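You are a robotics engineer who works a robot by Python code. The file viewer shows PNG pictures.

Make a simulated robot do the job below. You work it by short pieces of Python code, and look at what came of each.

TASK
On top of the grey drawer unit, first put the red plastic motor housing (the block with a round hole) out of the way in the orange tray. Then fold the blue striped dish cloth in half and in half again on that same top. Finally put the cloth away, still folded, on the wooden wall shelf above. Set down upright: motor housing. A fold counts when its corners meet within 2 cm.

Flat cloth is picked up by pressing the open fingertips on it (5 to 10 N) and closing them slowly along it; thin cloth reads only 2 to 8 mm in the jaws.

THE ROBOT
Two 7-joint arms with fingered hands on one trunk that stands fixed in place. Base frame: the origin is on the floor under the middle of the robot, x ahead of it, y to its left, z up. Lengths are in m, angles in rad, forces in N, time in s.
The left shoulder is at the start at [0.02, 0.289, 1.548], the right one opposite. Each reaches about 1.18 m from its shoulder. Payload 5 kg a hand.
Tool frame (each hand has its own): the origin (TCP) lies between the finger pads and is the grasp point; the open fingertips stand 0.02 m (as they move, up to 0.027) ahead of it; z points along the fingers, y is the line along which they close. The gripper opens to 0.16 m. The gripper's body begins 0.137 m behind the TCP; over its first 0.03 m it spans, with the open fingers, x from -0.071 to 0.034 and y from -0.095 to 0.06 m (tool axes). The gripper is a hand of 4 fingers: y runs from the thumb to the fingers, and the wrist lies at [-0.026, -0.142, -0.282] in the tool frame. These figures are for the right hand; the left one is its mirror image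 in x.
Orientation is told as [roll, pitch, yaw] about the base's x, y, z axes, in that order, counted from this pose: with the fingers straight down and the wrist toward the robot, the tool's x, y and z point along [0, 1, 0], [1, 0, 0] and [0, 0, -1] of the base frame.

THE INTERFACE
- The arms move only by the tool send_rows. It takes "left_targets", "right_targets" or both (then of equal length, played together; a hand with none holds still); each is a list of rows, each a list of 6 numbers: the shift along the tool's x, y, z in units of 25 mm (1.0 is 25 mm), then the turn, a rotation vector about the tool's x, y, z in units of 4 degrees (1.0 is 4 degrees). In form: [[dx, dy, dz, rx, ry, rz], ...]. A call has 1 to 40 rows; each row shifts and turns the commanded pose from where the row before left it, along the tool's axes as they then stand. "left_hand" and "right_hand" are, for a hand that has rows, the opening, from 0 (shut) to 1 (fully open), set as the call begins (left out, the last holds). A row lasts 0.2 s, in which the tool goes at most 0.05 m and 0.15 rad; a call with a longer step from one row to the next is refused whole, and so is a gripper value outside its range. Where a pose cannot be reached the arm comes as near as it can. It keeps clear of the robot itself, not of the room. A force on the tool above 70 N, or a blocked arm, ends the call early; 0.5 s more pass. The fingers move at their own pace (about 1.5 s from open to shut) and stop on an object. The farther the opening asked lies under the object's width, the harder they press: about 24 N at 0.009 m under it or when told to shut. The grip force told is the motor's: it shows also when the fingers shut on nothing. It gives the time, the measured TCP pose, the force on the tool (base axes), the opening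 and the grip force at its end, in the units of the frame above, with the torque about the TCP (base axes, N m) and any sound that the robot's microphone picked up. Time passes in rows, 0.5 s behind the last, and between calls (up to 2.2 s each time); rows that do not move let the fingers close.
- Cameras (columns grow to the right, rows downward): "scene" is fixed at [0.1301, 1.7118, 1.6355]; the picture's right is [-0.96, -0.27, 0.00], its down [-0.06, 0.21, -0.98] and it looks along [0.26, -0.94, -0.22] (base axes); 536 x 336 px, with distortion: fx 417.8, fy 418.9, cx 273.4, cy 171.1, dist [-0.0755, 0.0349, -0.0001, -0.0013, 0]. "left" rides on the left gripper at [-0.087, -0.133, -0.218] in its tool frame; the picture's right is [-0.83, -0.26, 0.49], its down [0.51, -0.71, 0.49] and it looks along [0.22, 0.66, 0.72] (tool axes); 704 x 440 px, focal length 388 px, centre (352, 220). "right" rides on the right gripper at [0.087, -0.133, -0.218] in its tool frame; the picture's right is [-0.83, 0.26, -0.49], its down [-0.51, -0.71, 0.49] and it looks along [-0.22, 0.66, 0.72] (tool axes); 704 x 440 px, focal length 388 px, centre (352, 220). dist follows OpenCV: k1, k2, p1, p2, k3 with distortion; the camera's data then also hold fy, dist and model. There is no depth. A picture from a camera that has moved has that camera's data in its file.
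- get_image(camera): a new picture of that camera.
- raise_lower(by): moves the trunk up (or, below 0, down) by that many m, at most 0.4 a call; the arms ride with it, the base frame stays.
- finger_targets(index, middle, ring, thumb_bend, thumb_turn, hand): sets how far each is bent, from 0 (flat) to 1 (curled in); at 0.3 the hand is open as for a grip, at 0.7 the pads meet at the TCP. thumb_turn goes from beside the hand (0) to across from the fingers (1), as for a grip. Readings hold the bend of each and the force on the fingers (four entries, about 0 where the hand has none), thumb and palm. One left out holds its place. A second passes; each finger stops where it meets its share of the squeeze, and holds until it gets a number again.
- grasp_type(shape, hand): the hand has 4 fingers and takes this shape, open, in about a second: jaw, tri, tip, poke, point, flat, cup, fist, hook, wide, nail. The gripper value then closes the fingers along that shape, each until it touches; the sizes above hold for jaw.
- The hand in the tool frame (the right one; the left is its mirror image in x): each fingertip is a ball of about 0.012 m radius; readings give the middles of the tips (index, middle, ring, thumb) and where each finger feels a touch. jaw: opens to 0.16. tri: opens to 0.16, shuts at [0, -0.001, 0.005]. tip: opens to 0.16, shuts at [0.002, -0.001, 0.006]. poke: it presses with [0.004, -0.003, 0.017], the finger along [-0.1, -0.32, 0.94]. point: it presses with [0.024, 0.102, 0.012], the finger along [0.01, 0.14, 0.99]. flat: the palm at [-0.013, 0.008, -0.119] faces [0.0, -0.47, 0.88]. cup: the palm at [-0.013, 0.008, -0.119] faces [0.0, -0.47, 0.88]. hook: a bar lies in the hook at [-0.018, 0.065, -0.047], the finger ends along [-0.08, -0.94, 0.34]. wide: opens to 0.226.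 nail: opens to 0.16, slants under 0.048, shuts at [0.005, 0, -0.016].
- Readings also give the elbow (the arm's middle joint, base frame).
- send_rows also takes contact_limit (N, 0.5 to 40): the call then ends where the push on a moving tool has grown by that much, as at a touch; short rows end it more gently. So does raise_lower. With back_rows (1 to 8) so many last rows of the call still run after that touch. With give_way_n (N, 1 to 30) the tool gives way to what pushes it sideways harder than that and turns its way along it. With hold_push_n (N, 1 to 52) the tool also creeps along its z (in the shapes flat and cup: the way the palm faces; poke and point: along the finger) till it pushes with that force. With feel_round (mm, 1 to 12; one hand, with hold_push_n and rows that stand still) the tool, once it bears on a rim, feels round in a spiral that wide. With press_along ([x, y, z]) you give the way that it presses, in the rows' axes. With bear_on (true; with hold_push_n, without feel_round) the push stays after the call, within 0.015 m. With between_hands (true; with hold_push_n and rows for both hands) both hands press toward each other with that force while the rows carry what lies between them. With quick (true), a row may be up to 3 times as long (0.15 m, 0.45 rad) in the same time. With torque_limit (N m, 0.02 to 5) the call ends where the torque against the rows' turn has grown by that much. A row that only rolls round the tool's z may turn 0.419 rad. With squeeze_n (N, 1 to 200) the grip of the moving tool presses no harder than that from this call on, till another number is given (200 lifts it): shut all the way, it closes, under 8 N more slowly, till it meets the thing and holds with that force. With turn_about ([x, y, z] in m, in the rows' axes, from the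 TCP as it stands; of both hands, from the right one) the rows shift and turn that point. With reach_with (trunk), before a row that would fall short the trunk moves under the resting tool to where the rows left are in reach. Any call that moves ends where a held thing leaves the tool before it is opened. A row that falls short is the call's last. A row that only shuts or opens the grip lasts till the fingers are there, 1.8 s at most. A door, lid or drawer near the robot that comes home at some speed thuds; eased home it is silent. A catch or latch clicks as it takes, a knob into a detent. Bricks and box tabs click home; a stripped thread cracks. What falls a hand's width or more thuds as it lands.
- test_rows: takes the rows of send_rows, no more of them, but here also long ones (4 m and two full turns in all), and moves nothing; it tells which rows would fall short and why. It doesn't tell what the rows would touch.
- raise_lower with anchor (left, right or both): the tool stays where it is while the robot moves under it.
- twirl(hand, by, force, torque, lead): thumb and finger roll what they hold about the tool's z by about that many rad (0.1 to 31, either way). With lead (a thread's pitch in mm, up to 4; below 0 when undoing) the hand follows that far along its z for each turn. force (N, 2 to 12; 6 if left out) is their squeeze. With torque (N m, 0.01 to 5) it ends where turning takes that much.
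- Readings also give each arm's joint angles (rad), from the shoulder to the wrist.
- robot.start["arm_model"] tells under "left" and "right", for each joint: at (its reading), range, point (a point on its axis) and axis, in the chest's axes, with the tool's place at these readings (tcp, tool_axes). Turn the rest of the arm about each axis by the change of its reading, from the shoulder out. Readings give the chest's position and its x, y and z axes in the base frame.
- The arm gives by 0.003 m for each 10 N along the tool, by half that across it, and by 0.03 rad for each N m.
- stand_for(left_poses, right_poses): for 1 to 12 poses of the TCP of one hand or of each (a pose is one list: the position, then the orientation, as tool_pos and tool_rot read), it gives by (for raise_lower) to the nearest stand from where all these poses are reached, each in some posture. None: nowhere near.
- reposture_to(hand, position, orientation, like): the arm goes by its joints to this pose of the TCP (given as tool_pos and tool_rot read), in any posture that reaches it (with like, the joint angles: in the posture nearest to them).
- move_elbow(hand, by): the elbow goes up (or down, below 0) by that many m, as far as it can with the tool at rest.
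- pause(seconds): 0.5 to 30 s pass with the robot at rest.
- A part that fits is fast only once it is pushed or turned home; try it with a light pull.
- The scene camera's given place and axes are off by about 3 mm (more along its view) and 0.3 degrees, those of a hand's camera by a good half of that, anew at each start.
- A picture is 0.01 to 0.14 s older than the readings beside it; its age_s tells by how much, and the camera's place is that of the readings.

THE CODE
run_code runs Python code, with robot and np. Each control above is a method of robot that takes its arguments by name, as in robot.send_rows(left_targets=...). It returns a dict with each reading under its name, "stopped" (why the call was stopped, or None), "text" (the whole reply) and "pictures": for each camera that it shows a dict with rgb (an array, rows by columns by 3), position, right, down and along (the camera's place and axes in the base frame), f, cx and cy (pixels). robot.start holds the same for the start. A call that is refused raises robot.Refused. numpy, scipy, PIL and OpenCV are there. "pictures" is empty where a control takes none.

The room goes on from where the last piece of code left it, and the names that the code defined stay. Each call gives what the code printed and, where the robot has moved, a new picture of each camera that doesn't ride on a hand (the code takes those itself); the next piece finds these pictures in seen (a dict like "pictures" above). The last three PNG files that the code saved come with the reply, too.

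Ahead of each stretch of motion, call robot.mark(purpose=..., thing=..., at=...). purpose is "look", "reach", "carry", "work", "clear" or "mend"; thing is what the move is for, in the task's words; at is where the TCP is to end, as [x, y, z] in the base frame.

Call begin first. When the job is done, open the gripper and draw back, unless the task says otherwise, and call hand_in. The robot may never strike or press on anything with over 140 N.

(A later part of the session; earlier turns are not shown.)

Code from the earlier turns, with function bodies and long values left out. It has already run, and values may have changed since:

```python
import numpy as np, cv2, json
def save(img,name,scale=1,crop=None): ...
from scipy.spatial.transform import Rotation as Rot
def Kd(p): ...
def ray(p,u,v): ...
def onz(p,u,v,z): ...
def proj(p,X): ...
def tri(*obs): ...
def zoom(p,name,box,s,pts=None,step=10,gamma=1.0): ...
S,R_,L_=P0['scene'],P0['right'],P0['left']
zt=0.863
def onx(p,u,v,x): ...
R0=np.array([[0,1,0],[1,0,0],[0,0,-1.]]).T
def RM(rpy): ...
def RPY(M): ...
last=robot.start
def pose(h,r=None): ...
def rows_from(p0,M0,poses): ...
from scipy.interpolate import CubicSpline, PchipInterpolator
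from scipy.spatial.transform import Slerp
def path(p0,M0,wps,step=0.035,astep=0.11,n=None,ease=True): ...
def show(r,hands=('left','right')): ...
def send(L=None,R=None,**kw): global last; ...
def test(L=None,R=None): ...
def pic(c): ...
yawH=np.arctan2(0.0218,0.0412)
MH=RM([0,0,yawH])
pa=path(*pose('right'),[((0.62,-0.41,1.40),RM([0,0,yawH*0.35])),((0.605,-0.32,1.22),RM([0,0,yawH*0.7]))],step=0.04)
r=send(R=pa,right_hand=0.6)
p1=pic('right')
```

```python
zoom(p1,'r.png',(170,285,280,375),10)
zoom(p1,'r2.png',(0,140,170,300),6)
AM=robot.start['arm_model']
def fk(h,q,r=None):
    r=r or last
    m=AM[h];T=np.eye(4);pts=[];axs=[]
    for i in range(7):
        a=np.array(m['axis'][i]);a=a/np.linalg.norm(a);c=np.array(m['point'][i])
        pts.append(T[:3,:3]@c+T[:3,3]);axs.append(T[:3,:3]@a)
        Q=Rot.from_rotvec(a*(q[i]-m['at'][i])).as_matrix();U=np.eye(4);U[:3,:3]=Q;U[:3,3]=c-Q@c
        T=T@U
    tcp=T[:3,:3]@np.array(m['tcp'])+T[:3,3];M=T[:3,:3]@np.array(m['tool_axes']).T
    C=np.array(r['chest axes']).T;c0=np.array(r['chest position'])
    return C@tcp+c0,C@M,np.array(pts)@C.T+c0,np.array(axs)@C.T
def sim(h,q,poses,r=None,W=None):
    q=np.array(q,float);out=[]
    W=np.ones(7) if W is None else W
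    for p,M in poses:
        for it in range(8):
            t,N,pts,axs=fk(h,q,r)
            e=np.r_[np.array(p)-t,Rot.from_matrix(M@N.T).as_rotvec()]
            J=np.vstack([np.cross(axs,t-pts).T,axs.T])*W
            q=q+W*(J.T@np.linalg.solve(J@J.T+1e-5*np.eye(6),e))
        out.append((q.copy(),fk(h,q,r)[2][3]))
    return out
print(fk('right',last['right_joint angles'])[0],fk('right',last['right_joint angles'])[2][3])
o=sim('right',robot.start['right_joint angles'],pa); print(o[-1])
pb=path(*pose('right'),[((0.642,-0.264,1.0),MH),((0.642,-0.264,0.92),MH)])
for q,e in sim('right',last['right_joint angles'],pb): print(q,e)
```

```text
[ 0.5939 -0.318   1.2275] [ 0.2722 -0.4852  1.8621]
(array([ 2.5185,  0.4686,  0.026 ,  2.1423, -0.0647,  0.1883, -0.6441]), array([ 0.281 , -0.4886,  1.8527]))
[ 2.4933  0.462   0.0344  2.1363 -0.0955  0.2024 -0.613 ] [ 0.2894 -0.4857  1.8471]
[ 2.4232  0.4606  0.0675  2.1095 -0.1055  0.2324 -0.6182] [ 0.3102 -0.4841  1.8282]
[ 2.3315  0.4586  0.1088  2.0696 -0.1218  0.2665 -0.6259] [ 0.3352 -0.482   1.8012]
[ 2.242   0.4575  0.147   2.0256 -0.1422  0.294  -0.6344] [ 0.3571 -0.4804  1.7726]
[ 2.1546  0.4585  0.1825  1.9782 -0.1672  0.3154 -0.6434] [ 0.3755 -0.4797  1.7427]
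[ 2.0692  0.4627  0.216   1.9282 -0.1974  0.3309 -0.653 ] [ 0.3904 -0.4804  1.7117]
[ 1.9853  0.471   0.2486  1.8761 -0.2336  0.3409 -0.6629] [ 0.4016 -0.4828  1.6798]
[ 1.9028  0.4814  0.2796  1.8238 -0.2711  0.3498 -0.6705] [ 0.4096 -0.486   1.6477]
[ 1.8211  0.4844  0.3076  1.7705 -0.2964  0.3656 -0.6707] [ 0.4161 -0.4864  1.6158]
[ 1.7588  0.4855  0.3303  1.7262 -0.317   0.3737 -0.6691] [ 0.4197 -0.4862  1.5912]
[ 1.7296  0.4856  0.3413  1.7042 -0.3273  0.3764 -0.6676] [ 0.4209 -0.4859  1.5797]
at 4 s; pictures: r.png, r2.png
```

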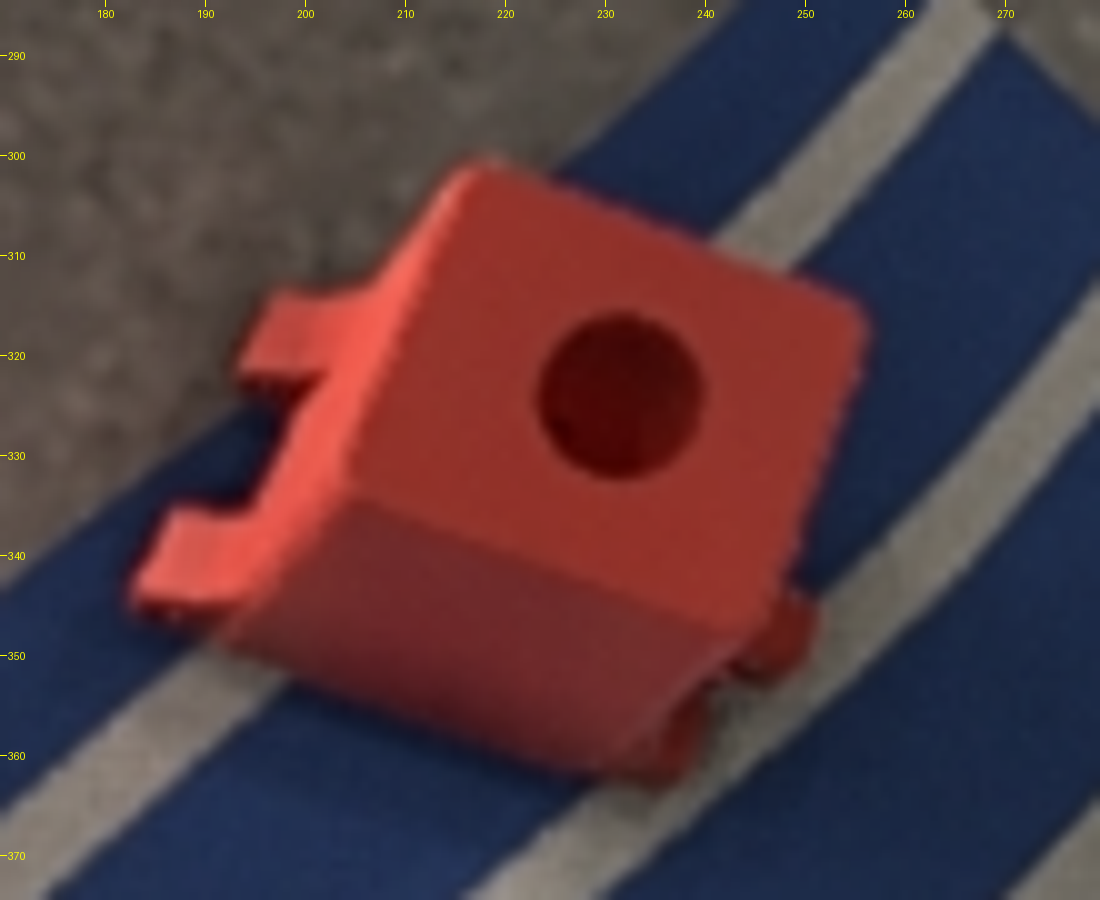

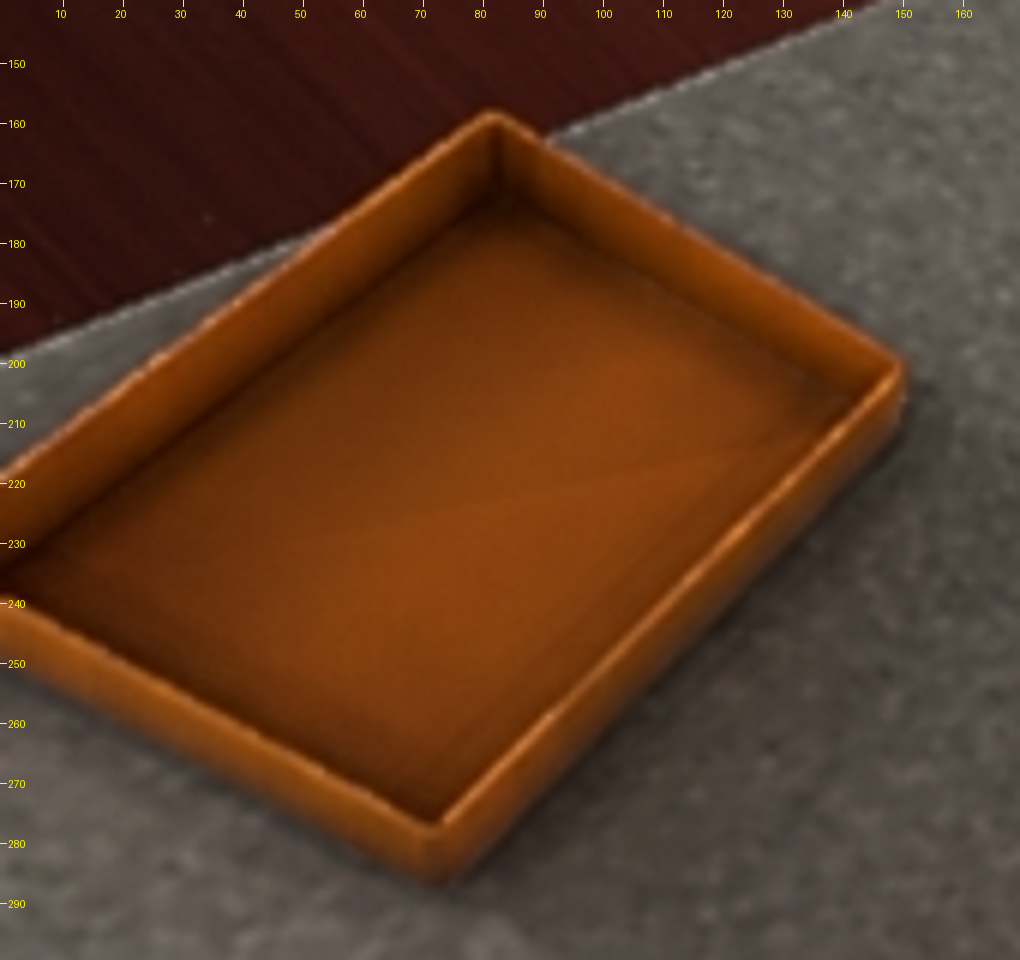

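```python
print('hole',tri((S,280.3,217.6),(R_,65.2,379),(p1,231.5,324)),tri((R_,65.2,379),(p1,231.5,324)))
print('FL',tri((S,257.3,232.4),(R_,91.5,321.5),(p1,255.5,273)),tri((R_,91.5,321.5),(p1,255.5,273)))
print('NL',tri((S,304.3,237.2),(p1,106,395.5)))
print('top',[onz(p1,*uv,0.941) for uv in [(216.8,299.3),(257.5,315),(244.5,348.7),(203.5,333)]])
print('tray',tri((S,255.3,249.3),(p1,81.7,157.7)),tri((S,256.5,240.4),(p1,151,200)),tri((S,287.7,240.4),(p1,71.5,279.5)))
print([onz(p1,*uv,0.892) for uv in [(81.7,157.7),(151,200),(71.5,279.5),(0,218),(0,240)]])
print('tray bottom corner',onz(p1,72,287,zt))
```

```text
hole (array([ 0.6425, -0.2645,  0.9424]), [0.0009, 0.0002, 0.001]) (array([ 0.6424, -0.2646,  0.9446]), [0.0004, 0.0004])
FL (array([ 0.7573, -0.2271,  0.865 ]), [0.0031, 0.0015, 0.0017]) (array([ 0.7582, -0.2271,  0.8671]), [0.0002, 0.0002])
NL (array([ 0.508 , -0.222 ,  0.8655]), [0.0017, 0.0017])
top [array([ 0.6527, -0.2277,  0.941 ]), array([ 0.6771, -0.279 ,  0.941 ]), array([ 0.6341, -0.298 ,  0.941 ]), array([ 0.6121, -0.2488,  0.941 ])]
tray (array([0.6736, 0.0566, 0.8962]), [0.0006, 0.0006]) (array([ 0.7024, -0.0477,  0.8957]), [0.0017, 0.0017]) (array([ 0.5603, -0.089 ,  0.8942]), [0.0006, 0.0006])
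[array([0.6759, 0.0594, 0.892 ]), array([ 0.7061, -0.0456,  0.892 ]), array([ 0.5614, -0.0881,  0.892 ]), array([0.5525, 0.0241, 0.892 ]), array([ 0.5369, -0.0017,  0.892 ])]
tray bottom corner [ 0.562  -0.0867  0.863 ]
at 4 s; pictures: none, as the robot has not moved
```

```python
MH=RM([0,0,np.radians(25.3)])
g=np.array([0.643,-0.264,0.921])+MH[:,0]*0.002
robot.mark(purpose='reach',thing='red plastic motor housing',at=list(g))
pb=path(*pose('right'),[(g+[-0.003,-0.003,0.085],MH),(g,MH)],step=0.035)
r=send(R=pb)
r=robot.send_rows(right_targets=[[0]*6],right_hand=0.15,squeeze_n=15); last=r; show(r,['right']); print(r['right_fingertips'])
p2=pic('right'); save(p2['rgb'],'r.png',2)
```

```text
t 6.5 stopped: None
right pos [0.6423, -0.263, 0.9214] rot [-0.004, -0.002, 0.442] F [-0.9, 0.2, 0.0] T [0.0, -0.01, -0.01] w 0.0965 grip 0.0 ff [0.0, 0.0, 0.0, 0.0, 0.0, 0.0] elbow [0.4252, -0.4805, 1.5901]
  > right joints allow a turn about the tool's z of: [6.283, -3.142]
t 8.3 stopped: None
right pos [0.6422, -0.2628, 0.9207] rot [-0.004, -0.002, 0.442] F [0.8, -0.5, 0.0] T [0.01, 0.03, 0.02] w 0.0375 grip 15.0 ff [9.0, 5.4, 0.1, 0.0, 14.5, 0.1] elbow [0.424, -0.4772, 1.5909]
  > right joints allow a turn about the tool's z of: [6.283, -3.142]
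[[0.0114, 0.0292, 0.0075], [-0.0198, 0.0302, 0.0065], [-0.0485, 0.0231, 0.0001], [0.0003, -0.0372, 0.0049]]
at 8 s; pictures: scene, r.png
```

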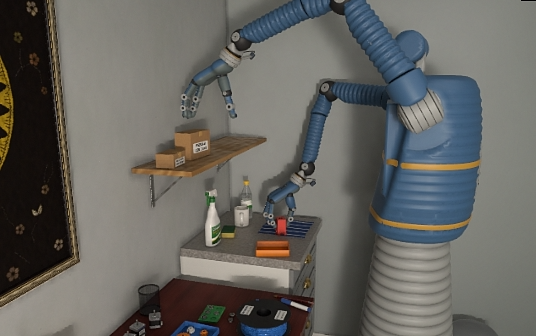

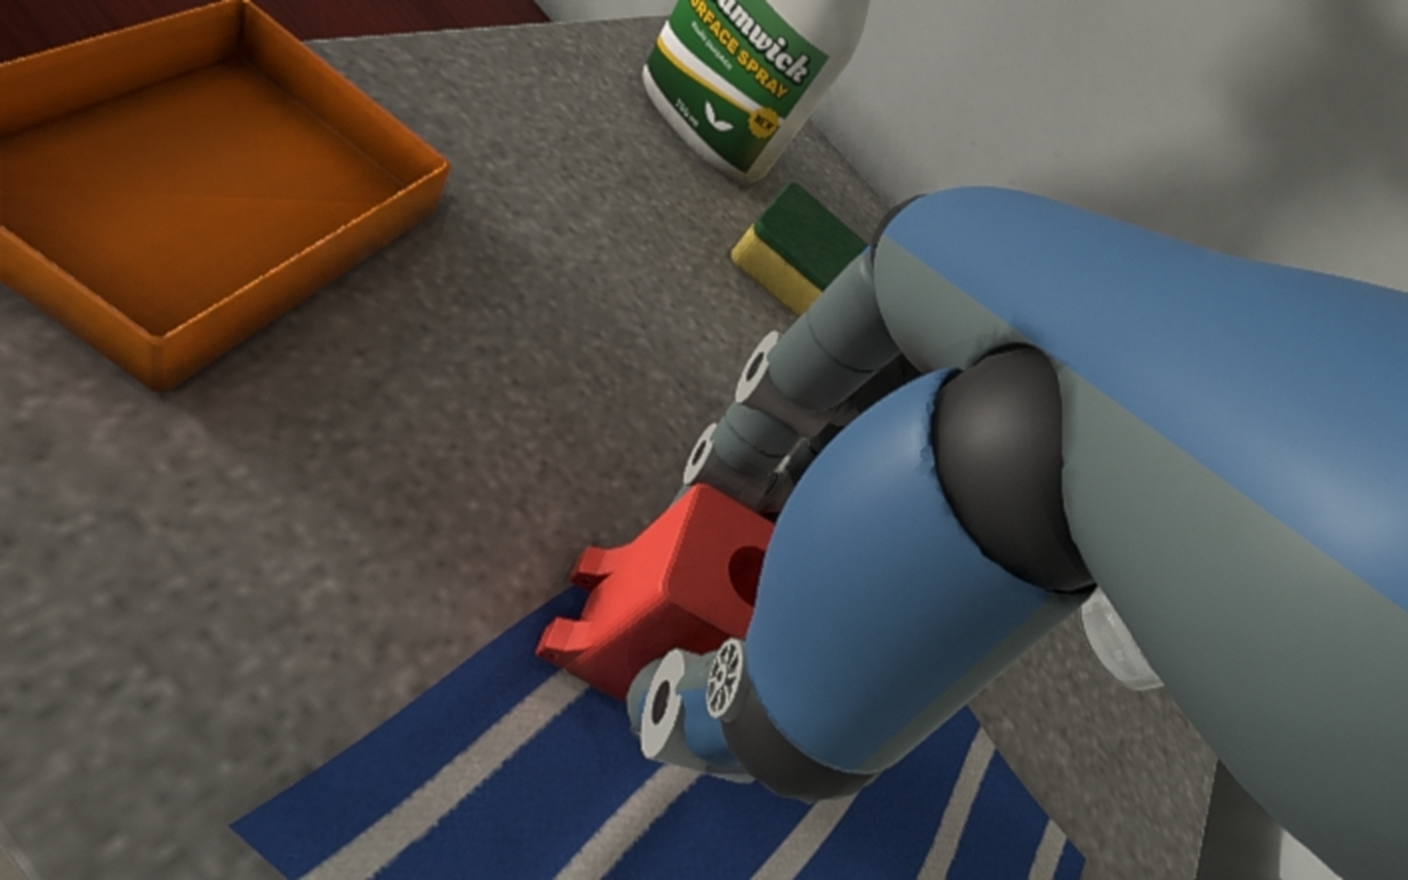

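```python
MT=RM([0,0,np.radians(16)])
t=np.array([0.617,-0.016,0.921])+MT[:,0]*0.002+MT[:,1]*0.0035
robot.mark(purpose='carry',thing='red plastic motor housing',at=list(t))
p,M=pose('right')
pc=path(p,M,[(p+[0,0.002,0.04],M),(p+[-0.004,0.05,0.075],M),(t+[0.002,-0.04,0.075],MT),(t+[0,0,0.045],MT),(t+[0,0,0.012],MT)],step=0.028)
print(len(pc),sim('right',last['right_joint angles'],pc)[-1])
r=send(R=pc)
p3=pic('right'); save(p3['rgb'],'r.png',2)
```

```text
15 (array([ 1.7776, -0.1311,  0.3596,  1.7319,  0.3633,  0.6387, -0.5539]), array([ 0.4608, -0.2175,  1.6039]))
t 10.7 stopped: stopped in row 11 (right hand): the held thing left the tool; the commanded pose is now the measured one
right pos [0.6306, -0.1121, 0.9971] rot [0.003, 0.004, 0.345] F [0.7, -0.2, 0.0] T [0.06, -0.01, 0.01] w 0.0258 grip 15.0 ff [0.1, 0.1, 0.0, 0.1, 0.1, 0.0] elbow [0.4516, -0.319, 1.6739]
  > right joints allow a turn about the tool's z of: [6.109, -3.491]
  > stopped in row 11 (right hand): the held thing left the tool; the commanded pose is now the measured one
at 11 s; pictures: scene, r.png
```

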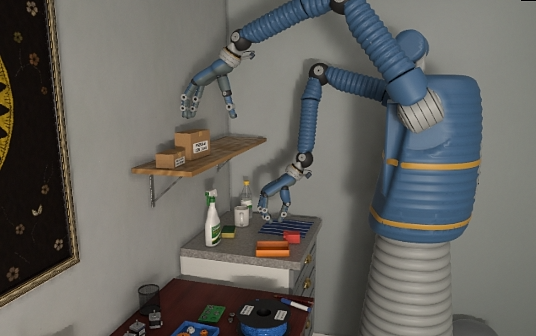

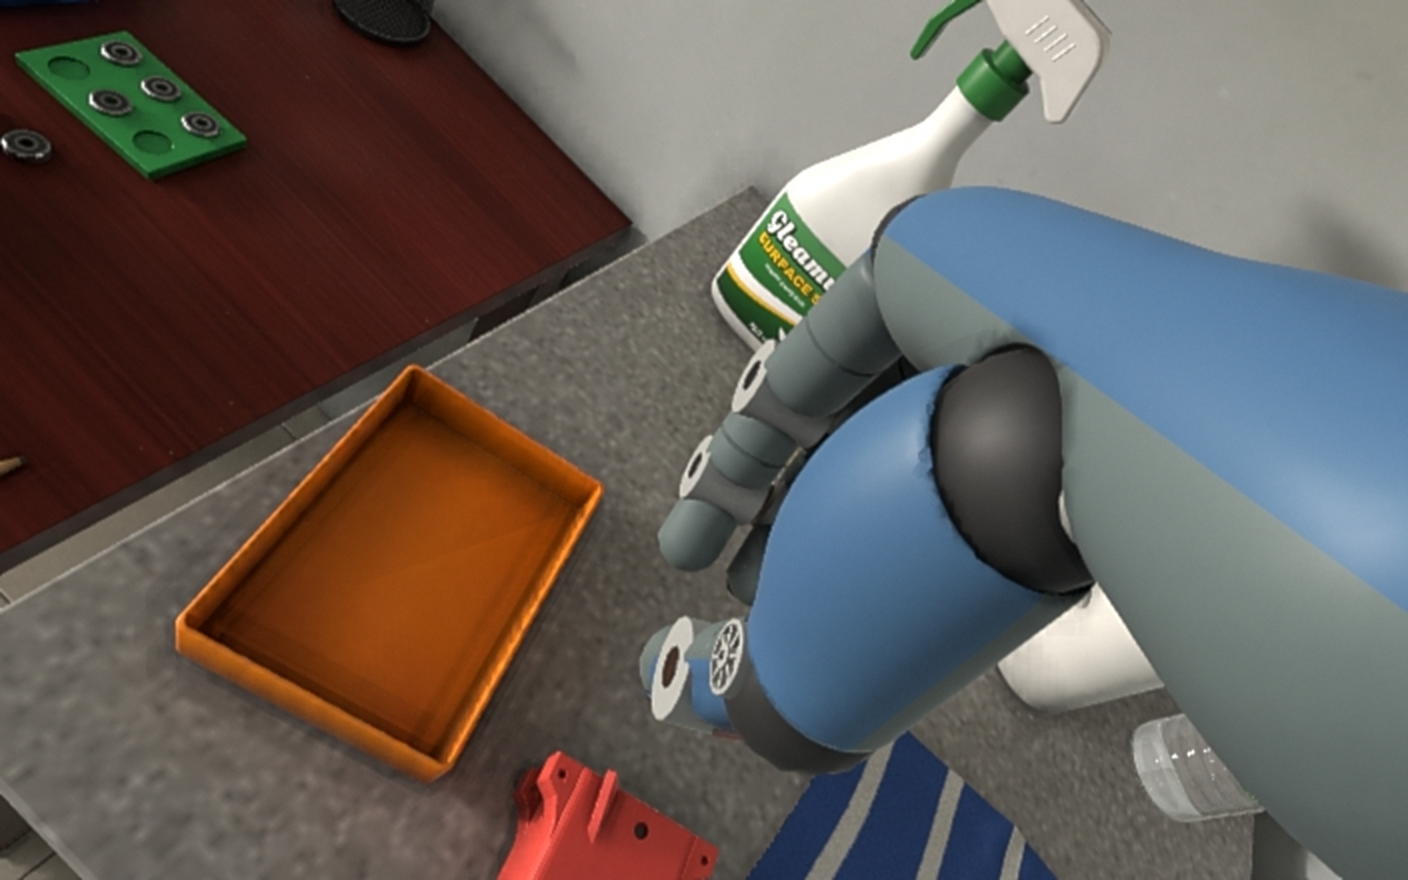

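```python
S3=pic('scene')
print(last['text'])
zoom(S3,'s.png',(245,205,325,265),14)
zoom(p3,'r.png',(230,350,390,440),8,gamma=0.9)
zoom(p2,'r2.png',(255,225,405,365),7)
```

```text
time_s: 10.7
left_tool_pos: [0.8245, 0.1447, 1.5061]
left_tool_rot: [0.001, 0.002, 0.0]
left_force: [-0.2, -1.7, -0.7]
left_wrist_torque: [0.1, -0.01, 0.05]
left_width: 0.1596
left_finger_force: 0.1
left_shape: jaw
left_bend: [0.3, 0.3, 0.3, 0.3, 0.97]
left_finger forces: [0.1, 0.0, 0.0, 0.0, 0.1, 0.1]
left_fingertips: [[-0.0108, 0.0904, 0.0049], [0.0191, 0.0913, 0.006], [0.0498, 0.0931, -0.0006], [0.0003, -0.0922, 0.0034]]
left_joint angles: [2.602, -0.082, 0.166, 1.398, -0.23, -0.565, 0.333]
left_elbow: [0.2789, 0.2477, 1.914]
right_tool_pos: [0.6306, -0.1121, 0.9971]
right_tool_rot: [0.003, 0.004, 0.345]
right_force: [0.7, -0.2, 0.0]
right_wrist_torque: [0.06, -0.01, 0.01]
right_width: 0.0258
right_finger_force: 15.0
right_shape: jaw
right_bend: [0.66, 0.65, 0.64, 0.63, 1.0]
right_finger forces: [0.1, 0.1, 0.0, 0.1, 0.1, 0.0]
right_fingertips: [[0.0107, 0.0205, 0.0064], [-0.0191, 0.0234, 0.0055], [-0.0482, 0.0252, 0.0009], [0.0004, -0.0243, 0.003]]
right_joint angles: [1.927, 0.096, 0.321, 1.913, 0.15, 0.586, -0.576]
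right_elbow: [0.4516, -0.319, 1.6739]
right joints allow a turn about the tool's z of: [6.109, -3.491]
trunk travel left (down, up): [-0.55, 0.14]
chest position: [0.0141, -0.0002, 1.5474]
chest axes: [[1.0, 0.0007, -0.0084], [-0.0006, 1.0, 0.0007], [0.0084, -0.0007, 1.0]]
stopped in row 11 (right hand): the held thing left the tool; the commanded pose is now the measured one
at 11 s; pictures: s.png, r.png, r2.png
```

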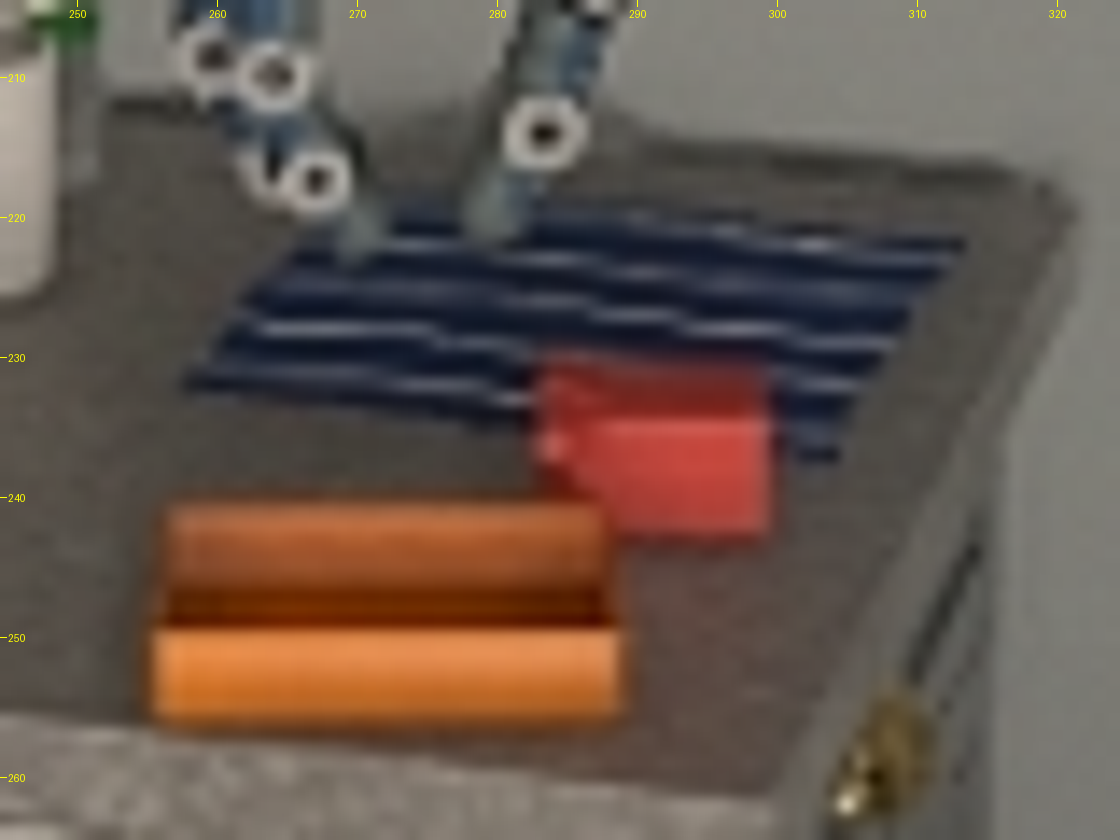

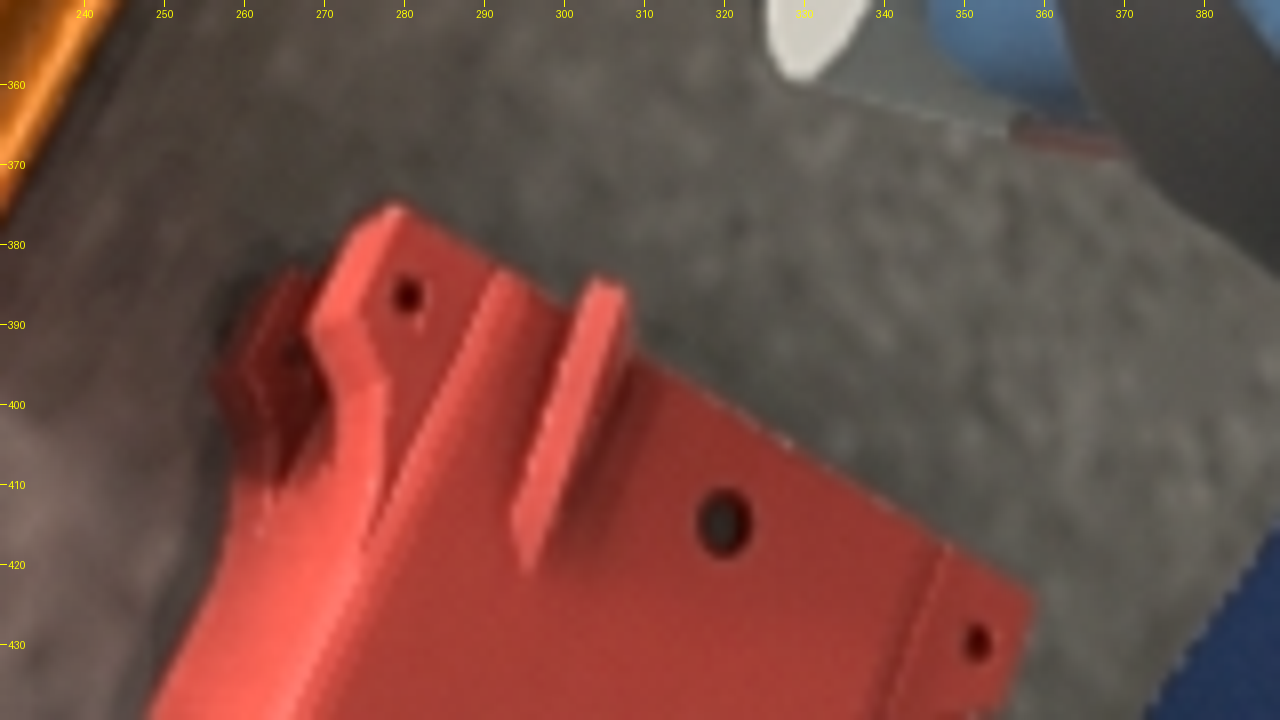

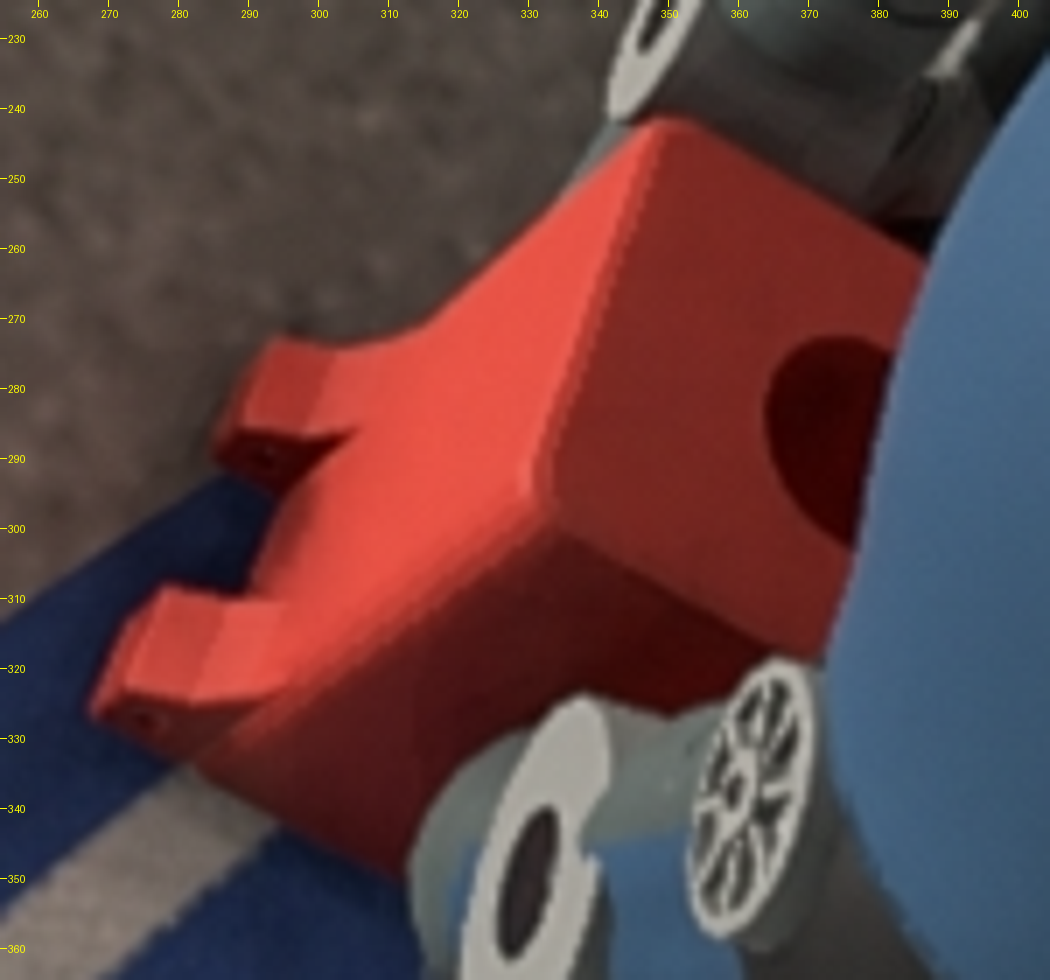

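```python
# size from the standing pictures
print('corner near-left top',tri((p1,203.5,333),(p2,330.5,299.5),(R_,41,394.8)))
print('corner far-left top',tri((p1,216.8,299.3),(p2,349,239.5),(R_,46.8,364.8)))
print('near-left foot',tri((p1,182,345),(p2,266.5,326.5)), 'far-left foot top', tri((p1,196.7,313.7),(p2,294,272.5)))
print('tray c',tri((p1,71.5,279.5),(p2,79.5,168.5),(p3,220.5,385)),tri((p1,151,200),(p2,224,82.5),(p3,301.5,243.5)))
for z in (0.904,0.908):
    print(z,[onz(p3,*uv,z) for uv in [(292,383),(348,418),(320,414.7),(265,440)]],[onz(p3,*uv,z-.003) for uv in [(279,375),(358.5,424.5)]])
print('scene',onz(S3,299.3,242.7,0.863),onz(S3,299.5,234.3,0.908),onz(S3,299.3,230.7,0.908),onz(S3,283,229.7,0.908))
```

```text
corner near-left top (array([ 0.6098, -0.2494,  0.9492]), [0.0004, 0.0017, 0.0016])
corner far-left top (array([ 0.6495, -0.2283,  0.9504]), [0.0008, 0.0014, 0.0009])
near-left foot (array([ 0.6039, -0.2362,  0.8756]), [0.0009, 0.0009]) far-left foot top (array([ 0.6399, -0.2185,  0.8908]), [0.0009, 0.0009])
tray c (array([ 0.56  , -0.0912,  0.9046]), [0.0017, 0.001, 0.0007]) (array([ 0.7   , -0.0509,  0.903 ]), [0.0009, 0.0017, 0.0011])
0.904 [array([ 0.5991, -0.1306,  0.904 ]), array([ 0.6123, -0.1845,  0.904 ]), array([ 0.5977, -0.1638,  0.904 ]), array([ 0.5567, -0.1413,  0.904 ])] [array([ 0.5973, -0.1189,  0.901 ]), array([ 0.6162, -0.1961,  0.901 ])]
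0.908 [array([ 0.5976, -0.1299,  0.908 ]), array([ 0.6106, -0.1831,  0.908 ]), array([ 0.5962, -0.1627,  0.908 ]), array([ 0.5556, -0.1404,  0.908 ])] [array([ 0.5957, -0.1184,  0.905 ]), array([ 0.6145, -0.1945,  0.905 ])]
scene [ 0.5165 -0.1506  0.863 ] [ 0.5152 -0.146   0.908 ] [ 0.5264 -0.1937  0.908 ] [ 0.6073 -0.1861  0.908 ]
at 11 s; pictures: none, as the robot has not moved
```

```python
zoom(p2,'r.png',(0,0,260,220),5)
zoom(p3,'r2.png',(70,170,330,400),5)
zoom(p1,'r3.png',(90,250,350,440),5)
```

```text
at 11 s; pictures: r.png, r2.png, r3.png
```

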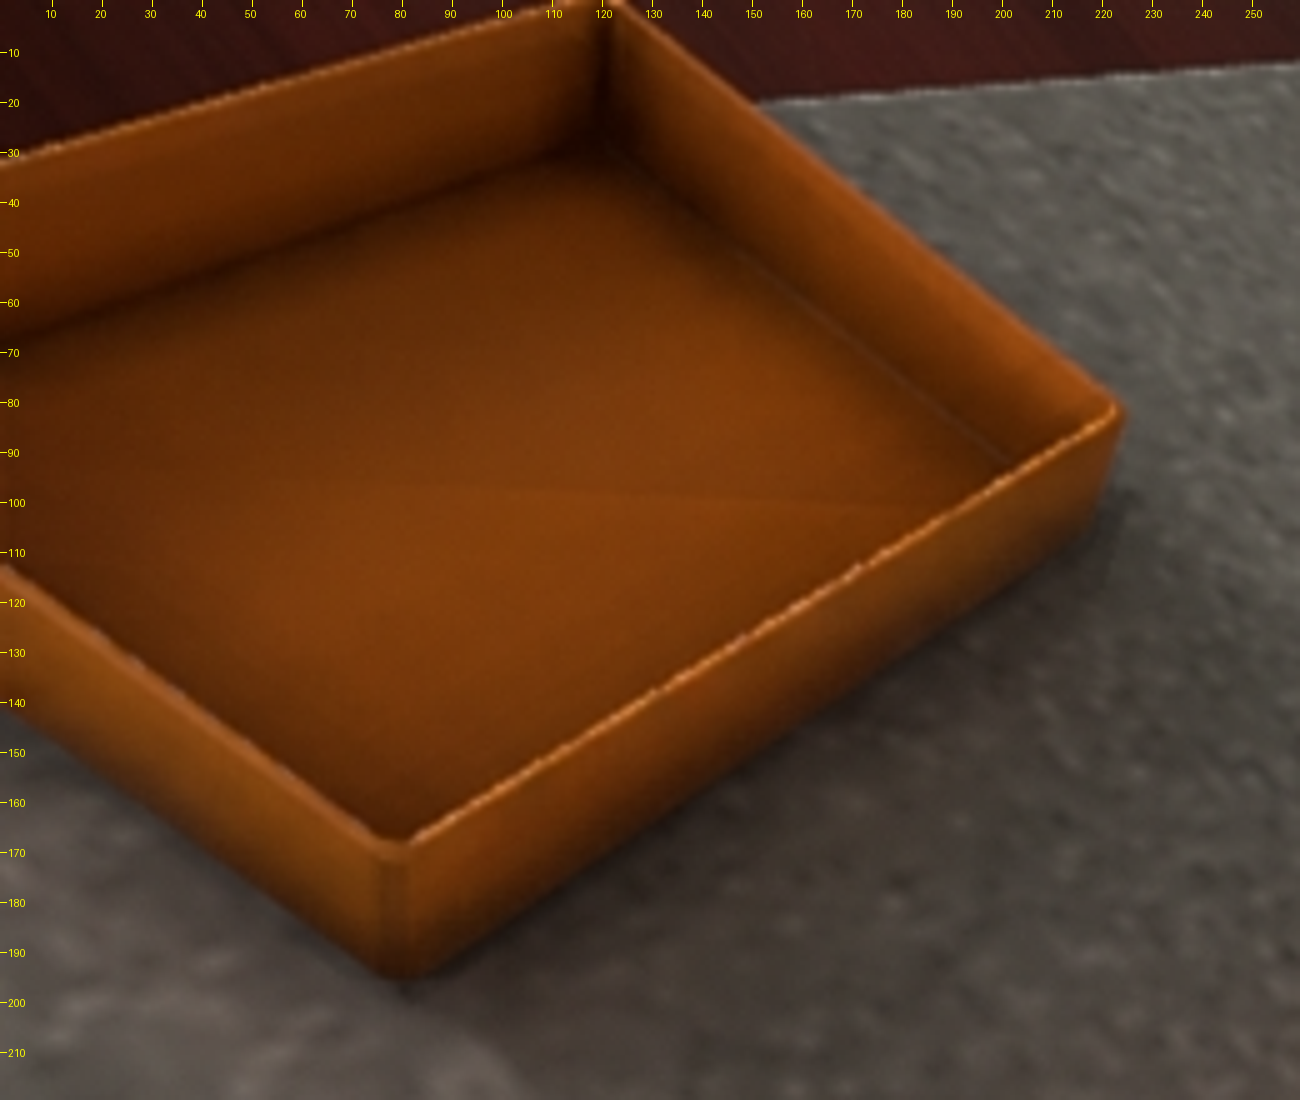

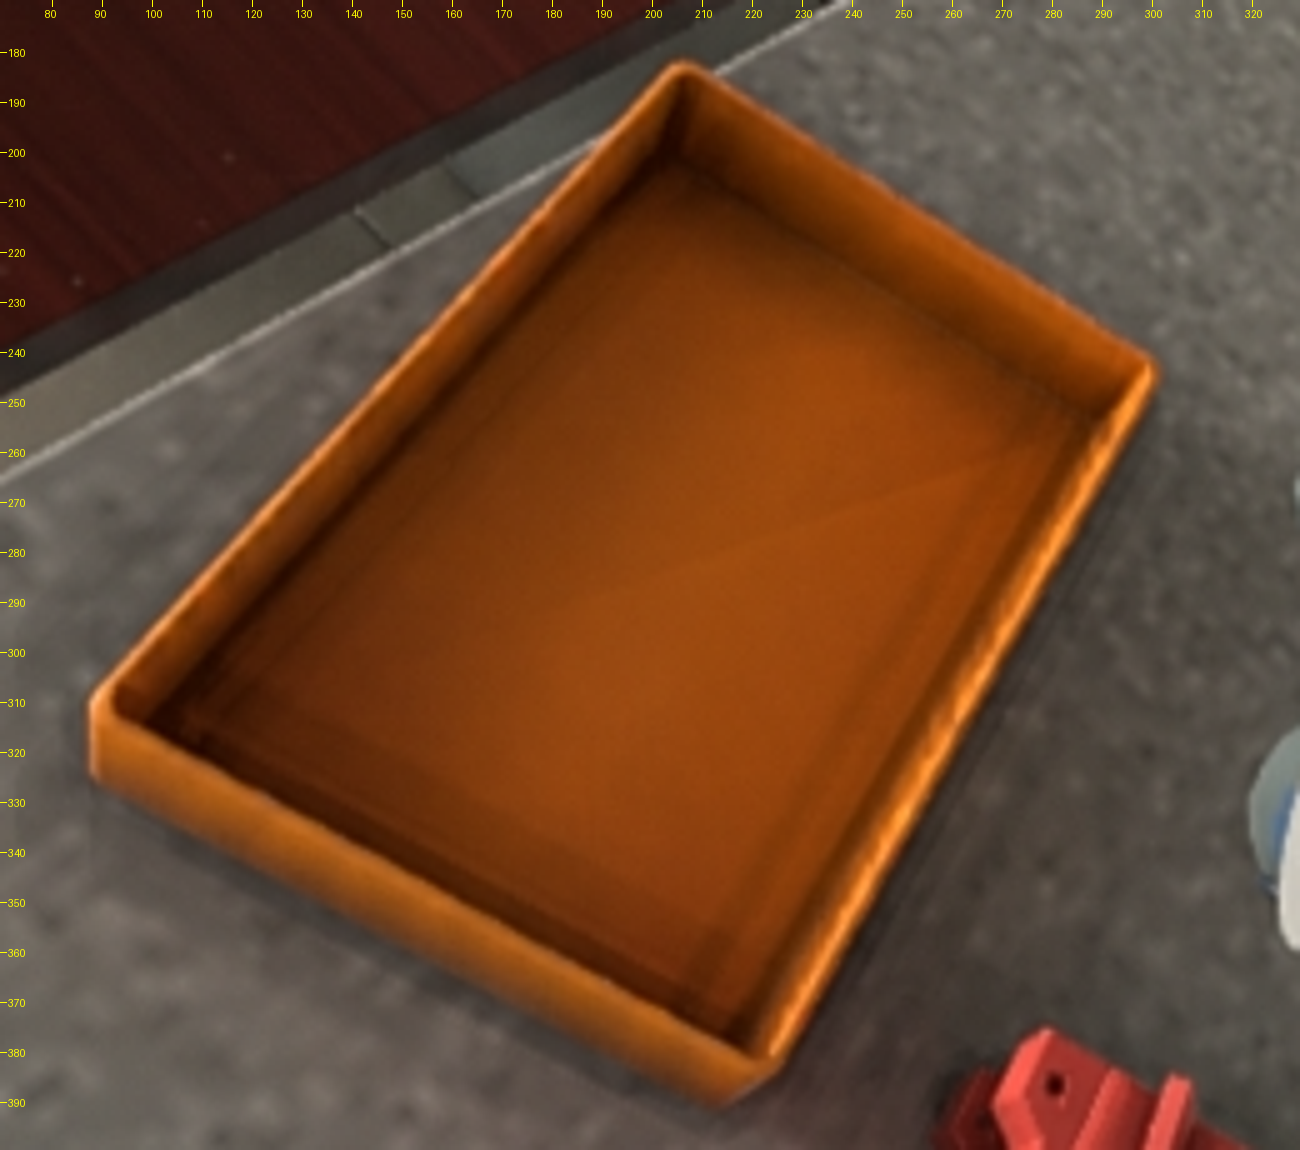

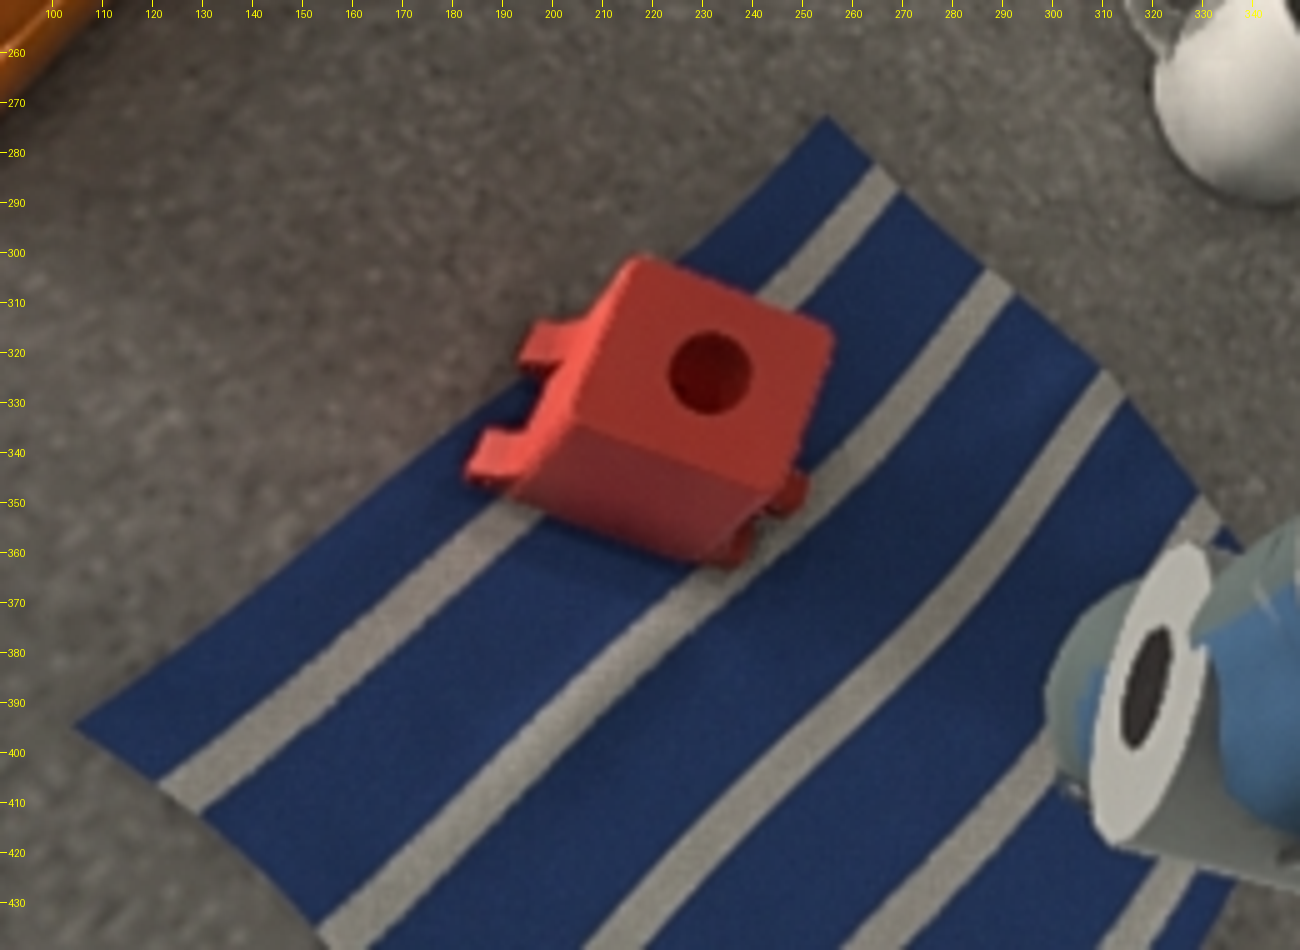

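```python
from scipy.optimize import least_squares
def corr(p,c):
    A=np.array([p['right'],p['down'],p['along']]).T
    U,_,Vt=np.linalg.svd(A);A=U@Vt
    q=dict(p);q['position']=np.array(p['position'])+A@c[:3]
    B=A@Rot.from_rotvec(c[3:]).as_matrix()
    q['right'],q['down'],q['along']=B.T
    return q
OBS={
 'trayNR':[('s',S,287.7,240.4),('r',p1,71.5,279.2),('r',p2,78.7,169.2),('r',p3,222.5,383.5)],
 'trayFR':[('s',S,256.5,240.4),('r',p1,150.5,200.3),('r',p2,223.8,81.3),('r',p3,300.5,242.8)],
 'trayFL':[('s',S,255.3,249.3),('r',p1,81.7,158),('r',p3,206.3,182)],
 'trayNL':[('s',S,289,249.3),('r',p3,88.5,311)],
 'trayNRb':[('r',p1,72,286.5),('r',p2,79.5,195.7),('r',p3,213.5,390.5)],
 'cFL':[('s',S,257.3,232.4),('r',R_,91.3,321.5),('r',p1,254.8,272.2)],
 'cNL':[('s',S,304.3,237.2),('r',p1,104.3,394.8),('r',p2,114.5,412.5)],
 'cFR':[('s',S,270.5,217.5),('r',R_,204,375)],
 'hole':[('s',S,280.3,217.6),('r',R_,65.2,379),('r',p1,231.5,324)],
 'hNL':[('r',p1,204.2,333.3),('r',p2,332,298.8),('r',R_,41.8,394.3)],
 'shelf':[('s',S,266.2,137.3),('r',R_,339,297)],
}
names=list(OBS)
def resid(x):
    cs={'s':x[:6],'r':x[6:12]};o=[]
    for i,n in enumerate(names):
        X=x[12+3*i:15+3*i]
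        for c,p,u,v in OBS[n]:
            o+=list((proj(corr(p,cs[c]),X)[0]-[u,v])/(0.5 if c=='s' else 0.9))
    o+=list(x[:3]/[.003,.003,.005])+list(x[3:6]/0.005)+list(x[6:9]/0.002)+list(x[9:12]/0.003)
    return np.array(o)
x0=np.r_[np.zeros(12),np.concatenate([tri(*[(p,u,v) for c,p,u,v in OBS[n]])[0] for n in names])]
sol=least_squares(resid,x0,x_scale=0.003);x=sol.x
print(np.sqrt(np.mean(sol.fun**2)),x[:12])
cov=np.linalg.inv(sol.jac.T@sol.jac)
for i,n in enumerate(names): print(n,x[12+3*i:15+3*i],np.sqrt(np.diag(cov))[12+3*i:15+3*i])
CS,CR=x[:6],x[6:12]
```

```text
0.6055763572114787 [ 0.0001 -0.0008  0.0016  0.0039  0.0001 -0.0021  0.0005  0.0024 -0.0008
 -0.0015  0.0014  0.0054]
trayNR [ 0.5598 -0.0926  0.9042] [0.0017 0.0018 0.0023]
trayFR [ 0.6993 -0.0524  0.9025] [0.002  0.0019 0.0024]
trayFL [0.6718 0.0493 0.9021] [0.0022 0.0021 0.0028]
trayNL [0.5319 0.0084 0.9024] [0.0019 0.002  0.0033]
trayNRb [ 0.5597 -0.0926  0.8752] [0.0018 0.0019 0.0025]
cFL [ 0.7546 -0.2287  0.8729] [0.0025 0.0022 0.0036]
cNL [ 0.5065 -0.2211  0.876 ] [0.0018 0.0018 0.0038]
cFR [ 0.7512 -0.4723  0.8755] [0.0027 0.0027 0.0045]
hole [ 0.6398 -0.2664  0.9501] [0.0022 0.002  0.0035]
hNL [ 0.6092 -0.2509  0.9502] [0.0023 0.0018 0.003 ]
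shelf [ 0.8007 -0.5477  1.3231] [0.0031 0.0025 0.0043]
at 11 s; pictures: none, as the robot has not moved
```

```python
zt=0.873
c1,c3,cS3=corr(p1,CR),corr(p3,CR),corr(S3,CS)
T4=[onz(c1,*uv,0.950) for uv in [(216.8,299.3),(257.5,315),(244.5,348.7),(203.5,333)]]
print([np.linalg.norm(T4[i]-T4[(i+1)%4]) for i in range(4)])
z=zt+0.045
A=[onz(c3,*uv,z) for uv in [(292,383),(348,418),(320,414.7),(265,440),(338,440)]];print(A)
print([onz(c3,*uv,z-.003) for uv in [(279,375),(358.5,424.5)]])
print('scene',onz(cS3,299.3,242.7,zt),onz(cS3,299.5,234.3,z),onz(cS3,299.3,230.7,z),onz(cS3,283,229.7,z))
d=A[0]-A[1];print(np.degrees(np.arctan2(-d[0],d[1])),np.linalg.norm(d)); d=A[0]-A[3];print(np.degrees(np.arctan2(d[1],d[0])))
```

```text
[np.float64(0.05574502331189396), np.float64(0.04615994441207857), np.float64(0.052912983628964315), np.float64(0.044931290939490685)]
[array([ 0.5916, -0.1301,  0.918 ]), array([ 0.6038, -0.1815,  0.918 ]), array([ 0.59  , -0.1617,  0.918 ]), array([ 0.551, -0.14 ,  0.918]), array([ 0.5865, -0.1839,  0.918 ])]
[array([ 0.5899, -0.119 ,  0.915 ]), array([ 0.6075, -0.1926,  0.915 ])]
scene [ 0.5158 -0.1511  0.873 ] [ 0.5145 -0.146   0.918 ] [ 0.5257 -0.194   0.918 ] [ 0.6064 -0.1861  0.918 ]
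13.377720792653603 0.05287729780444043
13.808019214150072
at 11 s; pictures: none, as the robot has not moved
```

```python
ya=np.radians(13.6);a=np.array([np.cos(ya),np.sin(ya),0]);wv=np.array([-a[1],a[0],0]);Z=np.array([0,0,1.])
t1=np.radians(50)
zg=a*np.sin(t1)-Z*np.cos(t1); MG=np.array([np.cross(wv,zg),wv,zg]).T
topend=np.array([0.5235,-0.1738,zt])
G=topend+a*0.021+Z*0.028
pre=G-zg*0.065+Z*0.005
p,M=pose('right')
Mmid=Slerp([0,1],Rot.from_matrix([M,MG]))(0.6).as_matrix()
pd=path(p,M,[((0.53,-0.16,1.0),Mmid),(pre,MG)],step=0.03,astep=0.125)
# place: housing upright, its finned face toward h
yt=np.radians(16.2);tl=np.array([np.cos(yt),np.sin(yt),0]);tw=np.array([-tl[1],tl[0],0])
TC=np.array([0.6157,-0.0218,zt+0.002])
Hold=np.array([a,Z,np.cross(a,Z)]).T; Hnew=np.array([-Z,-tw,np.cross(-Z,-tw)]).T
Q=Hnew@Hold.T; MP=Q@MG
base_old=topend+a*0.076+Z*0.0225; base_new=TC+tw*0.017
PP=base_new+Q@(G-base_old)
print(G,pre,PP,RPY(MP),MP)
pe=path(G,MG,[(G+Z*0.06,MG),(PP+Z*0.075,MP),(PP,MP)],astep=0.1)
allp=pd+[(G,MG)]+pe
for i,(q,e) in enumerate(sim('right',last['right_joint angles'],allp)):
    if i%3==0 or i==len(allp)-1: print(i,q,e)
print(len(pd),len(pe))
test(R=pd+[(G,MG)]+pe[::2]+[pe[-1]])
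```

```text
[ 0.5439 -0.1689  0.901 ] [ 0.4955 -0.1806  0.9478] [ 0.6125 -0.0108  0.93  ] [0.6981 0.     0.2827] [[-0.2137  0.9603 -0.1793]
 [ 0.7356  0.279   0.6173]
 [ 0.6428  0.     -0.766 ]]
0 [ 1.9141  0.1092  0.3163  1.9058  0.1077  0.5889 -0.5894] [ 0.4538 -0.3239  1.6673]
3 [ 1.8993  0.1442  0.2651  2.0506 -0.1595  0.8087 -0.7027] [ 0.454  -0.3411  1.6599]
6 [ 1.8657  0.1409  0.1617  2.1462 -0.4237  1.0175 -0.8575] [ 0.4574 -0.3431  1.6446]
9 [ 1.8178  0.1135  0.0373  2.1793 -0.6654  1.1871 -1.0399] [ 0.4624 -0.3352  1.6235]
12 [ 1.7122  0.0723 -0.0847  2.1179 -0.8744  1.3196 -1.2436] [ 0.4692 -0.3212  1.577 ]
15 [ 1.6218  0.0408 -0.1609  2.03   -0.992   1.38   -1.388 ] [ 0.4707 -0.3098  1.5369]
18 [ 1.6491  0.0186 -0.1428  1.9409 -0.9899  1.306  -1.2911] [ 0.4712 -0.2992  1.5491]
21 [ 1.7359  0.0516 -0.1073  1.9908 -0.9987  1.2401 -1.0702] [ 0.4689 -0.3127  1.5877]
24 [ 1.7914  0.0854 -0.0404  1.9865 -0.9874  1.1313 -0.7815] [ 0.4652 -0.3254  1.612 ]
27 [ 1.8239  0.1142  0.0406  1.9542 -0.9676  1.0063 -0.493 ] [ 0.4619 -0.3354  1.6261]
30 [ 1.83    0.1445  0.1294  1.8999 -0.9511  0.8746 -0.2115] [ 0.4602 -0.3458  1.6287]
33 [ 1.8109  0.1817  0.2215  1.8342 -0.9463  0.7445  0.0589] [ 0.4596 -0.3592  1.6204]
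36 [ 1.7713  0.2316  0.3142  1.7703 -0.9581  0.6231  0.3159] [ 0.4585 -0.3781  1.6033]
39 [ 1.7177  0.3013  0.4064  1.7228 -0.9897  0.5149  0.559 ] [ 0.4541 -0.4056  1.58  ]
42 [ 1.5685  0.3071  0.4496  1.5908 -1.0639  0.5036  0.6562] [ 0.4537 -0.4069  1.5162]
43 [ 1.5374  0.3015  0.4537  1.5585 -1.0812  0.5067  0.6669] [ 0.4532 -0.4043  1.5028]
16 27
every row is in reach
right fingertips at the last pose, as now bent (base frame): [[0.628, 0.005, 0.933], [0.636, -0.016, 0.913], [0.646, -0.04, 0.898], [0.589, -0.017, 0.927]]
at 11 s; pictures: scene
```

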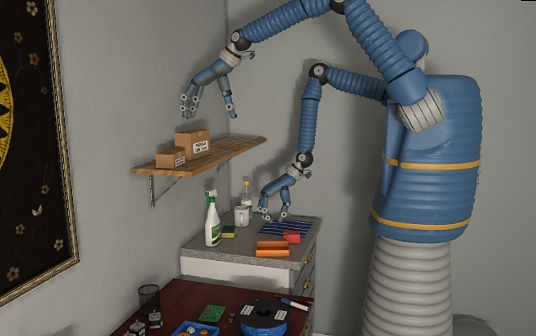

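```python
robot.mark(purpose='mend',thing='red plastic motor housing',at=list(G))
r=send(R=pd,right_hand=0.52)
print(r['right_fingertips'])
p4=pic('right'); save(p4['rgb'],'r.png',2)
S4=pic('scene'); zoom(S4,'s.png',(245,195,345,265),12)
```

```text
t 14.5 stopped: None
right pos [0.4951, -0.1804, 0.9476] rot [-0.878, -0.001, 1.807] F [-0.4, 0.1, -0.6] T [-0.04, -0.06, -0.01] w 0.0812 grip 0.1 ff [0.0, 0.0, 0.1, 0.0, 0.1, 0.1] elbow [0.4673, -0.3089, 1.535]
  > right joints allow a turn about the tool's z of: [6.283, -1.571]
[[0.0109, 0.0536, 0.0061], [-0.0192, 0.0544, 0.0056], [-0.0479, 0.0536, 0.0014], [0.0002, -0.0555, 0.0044]]
at 14 s; pictures: scene, r.png, s.png
```

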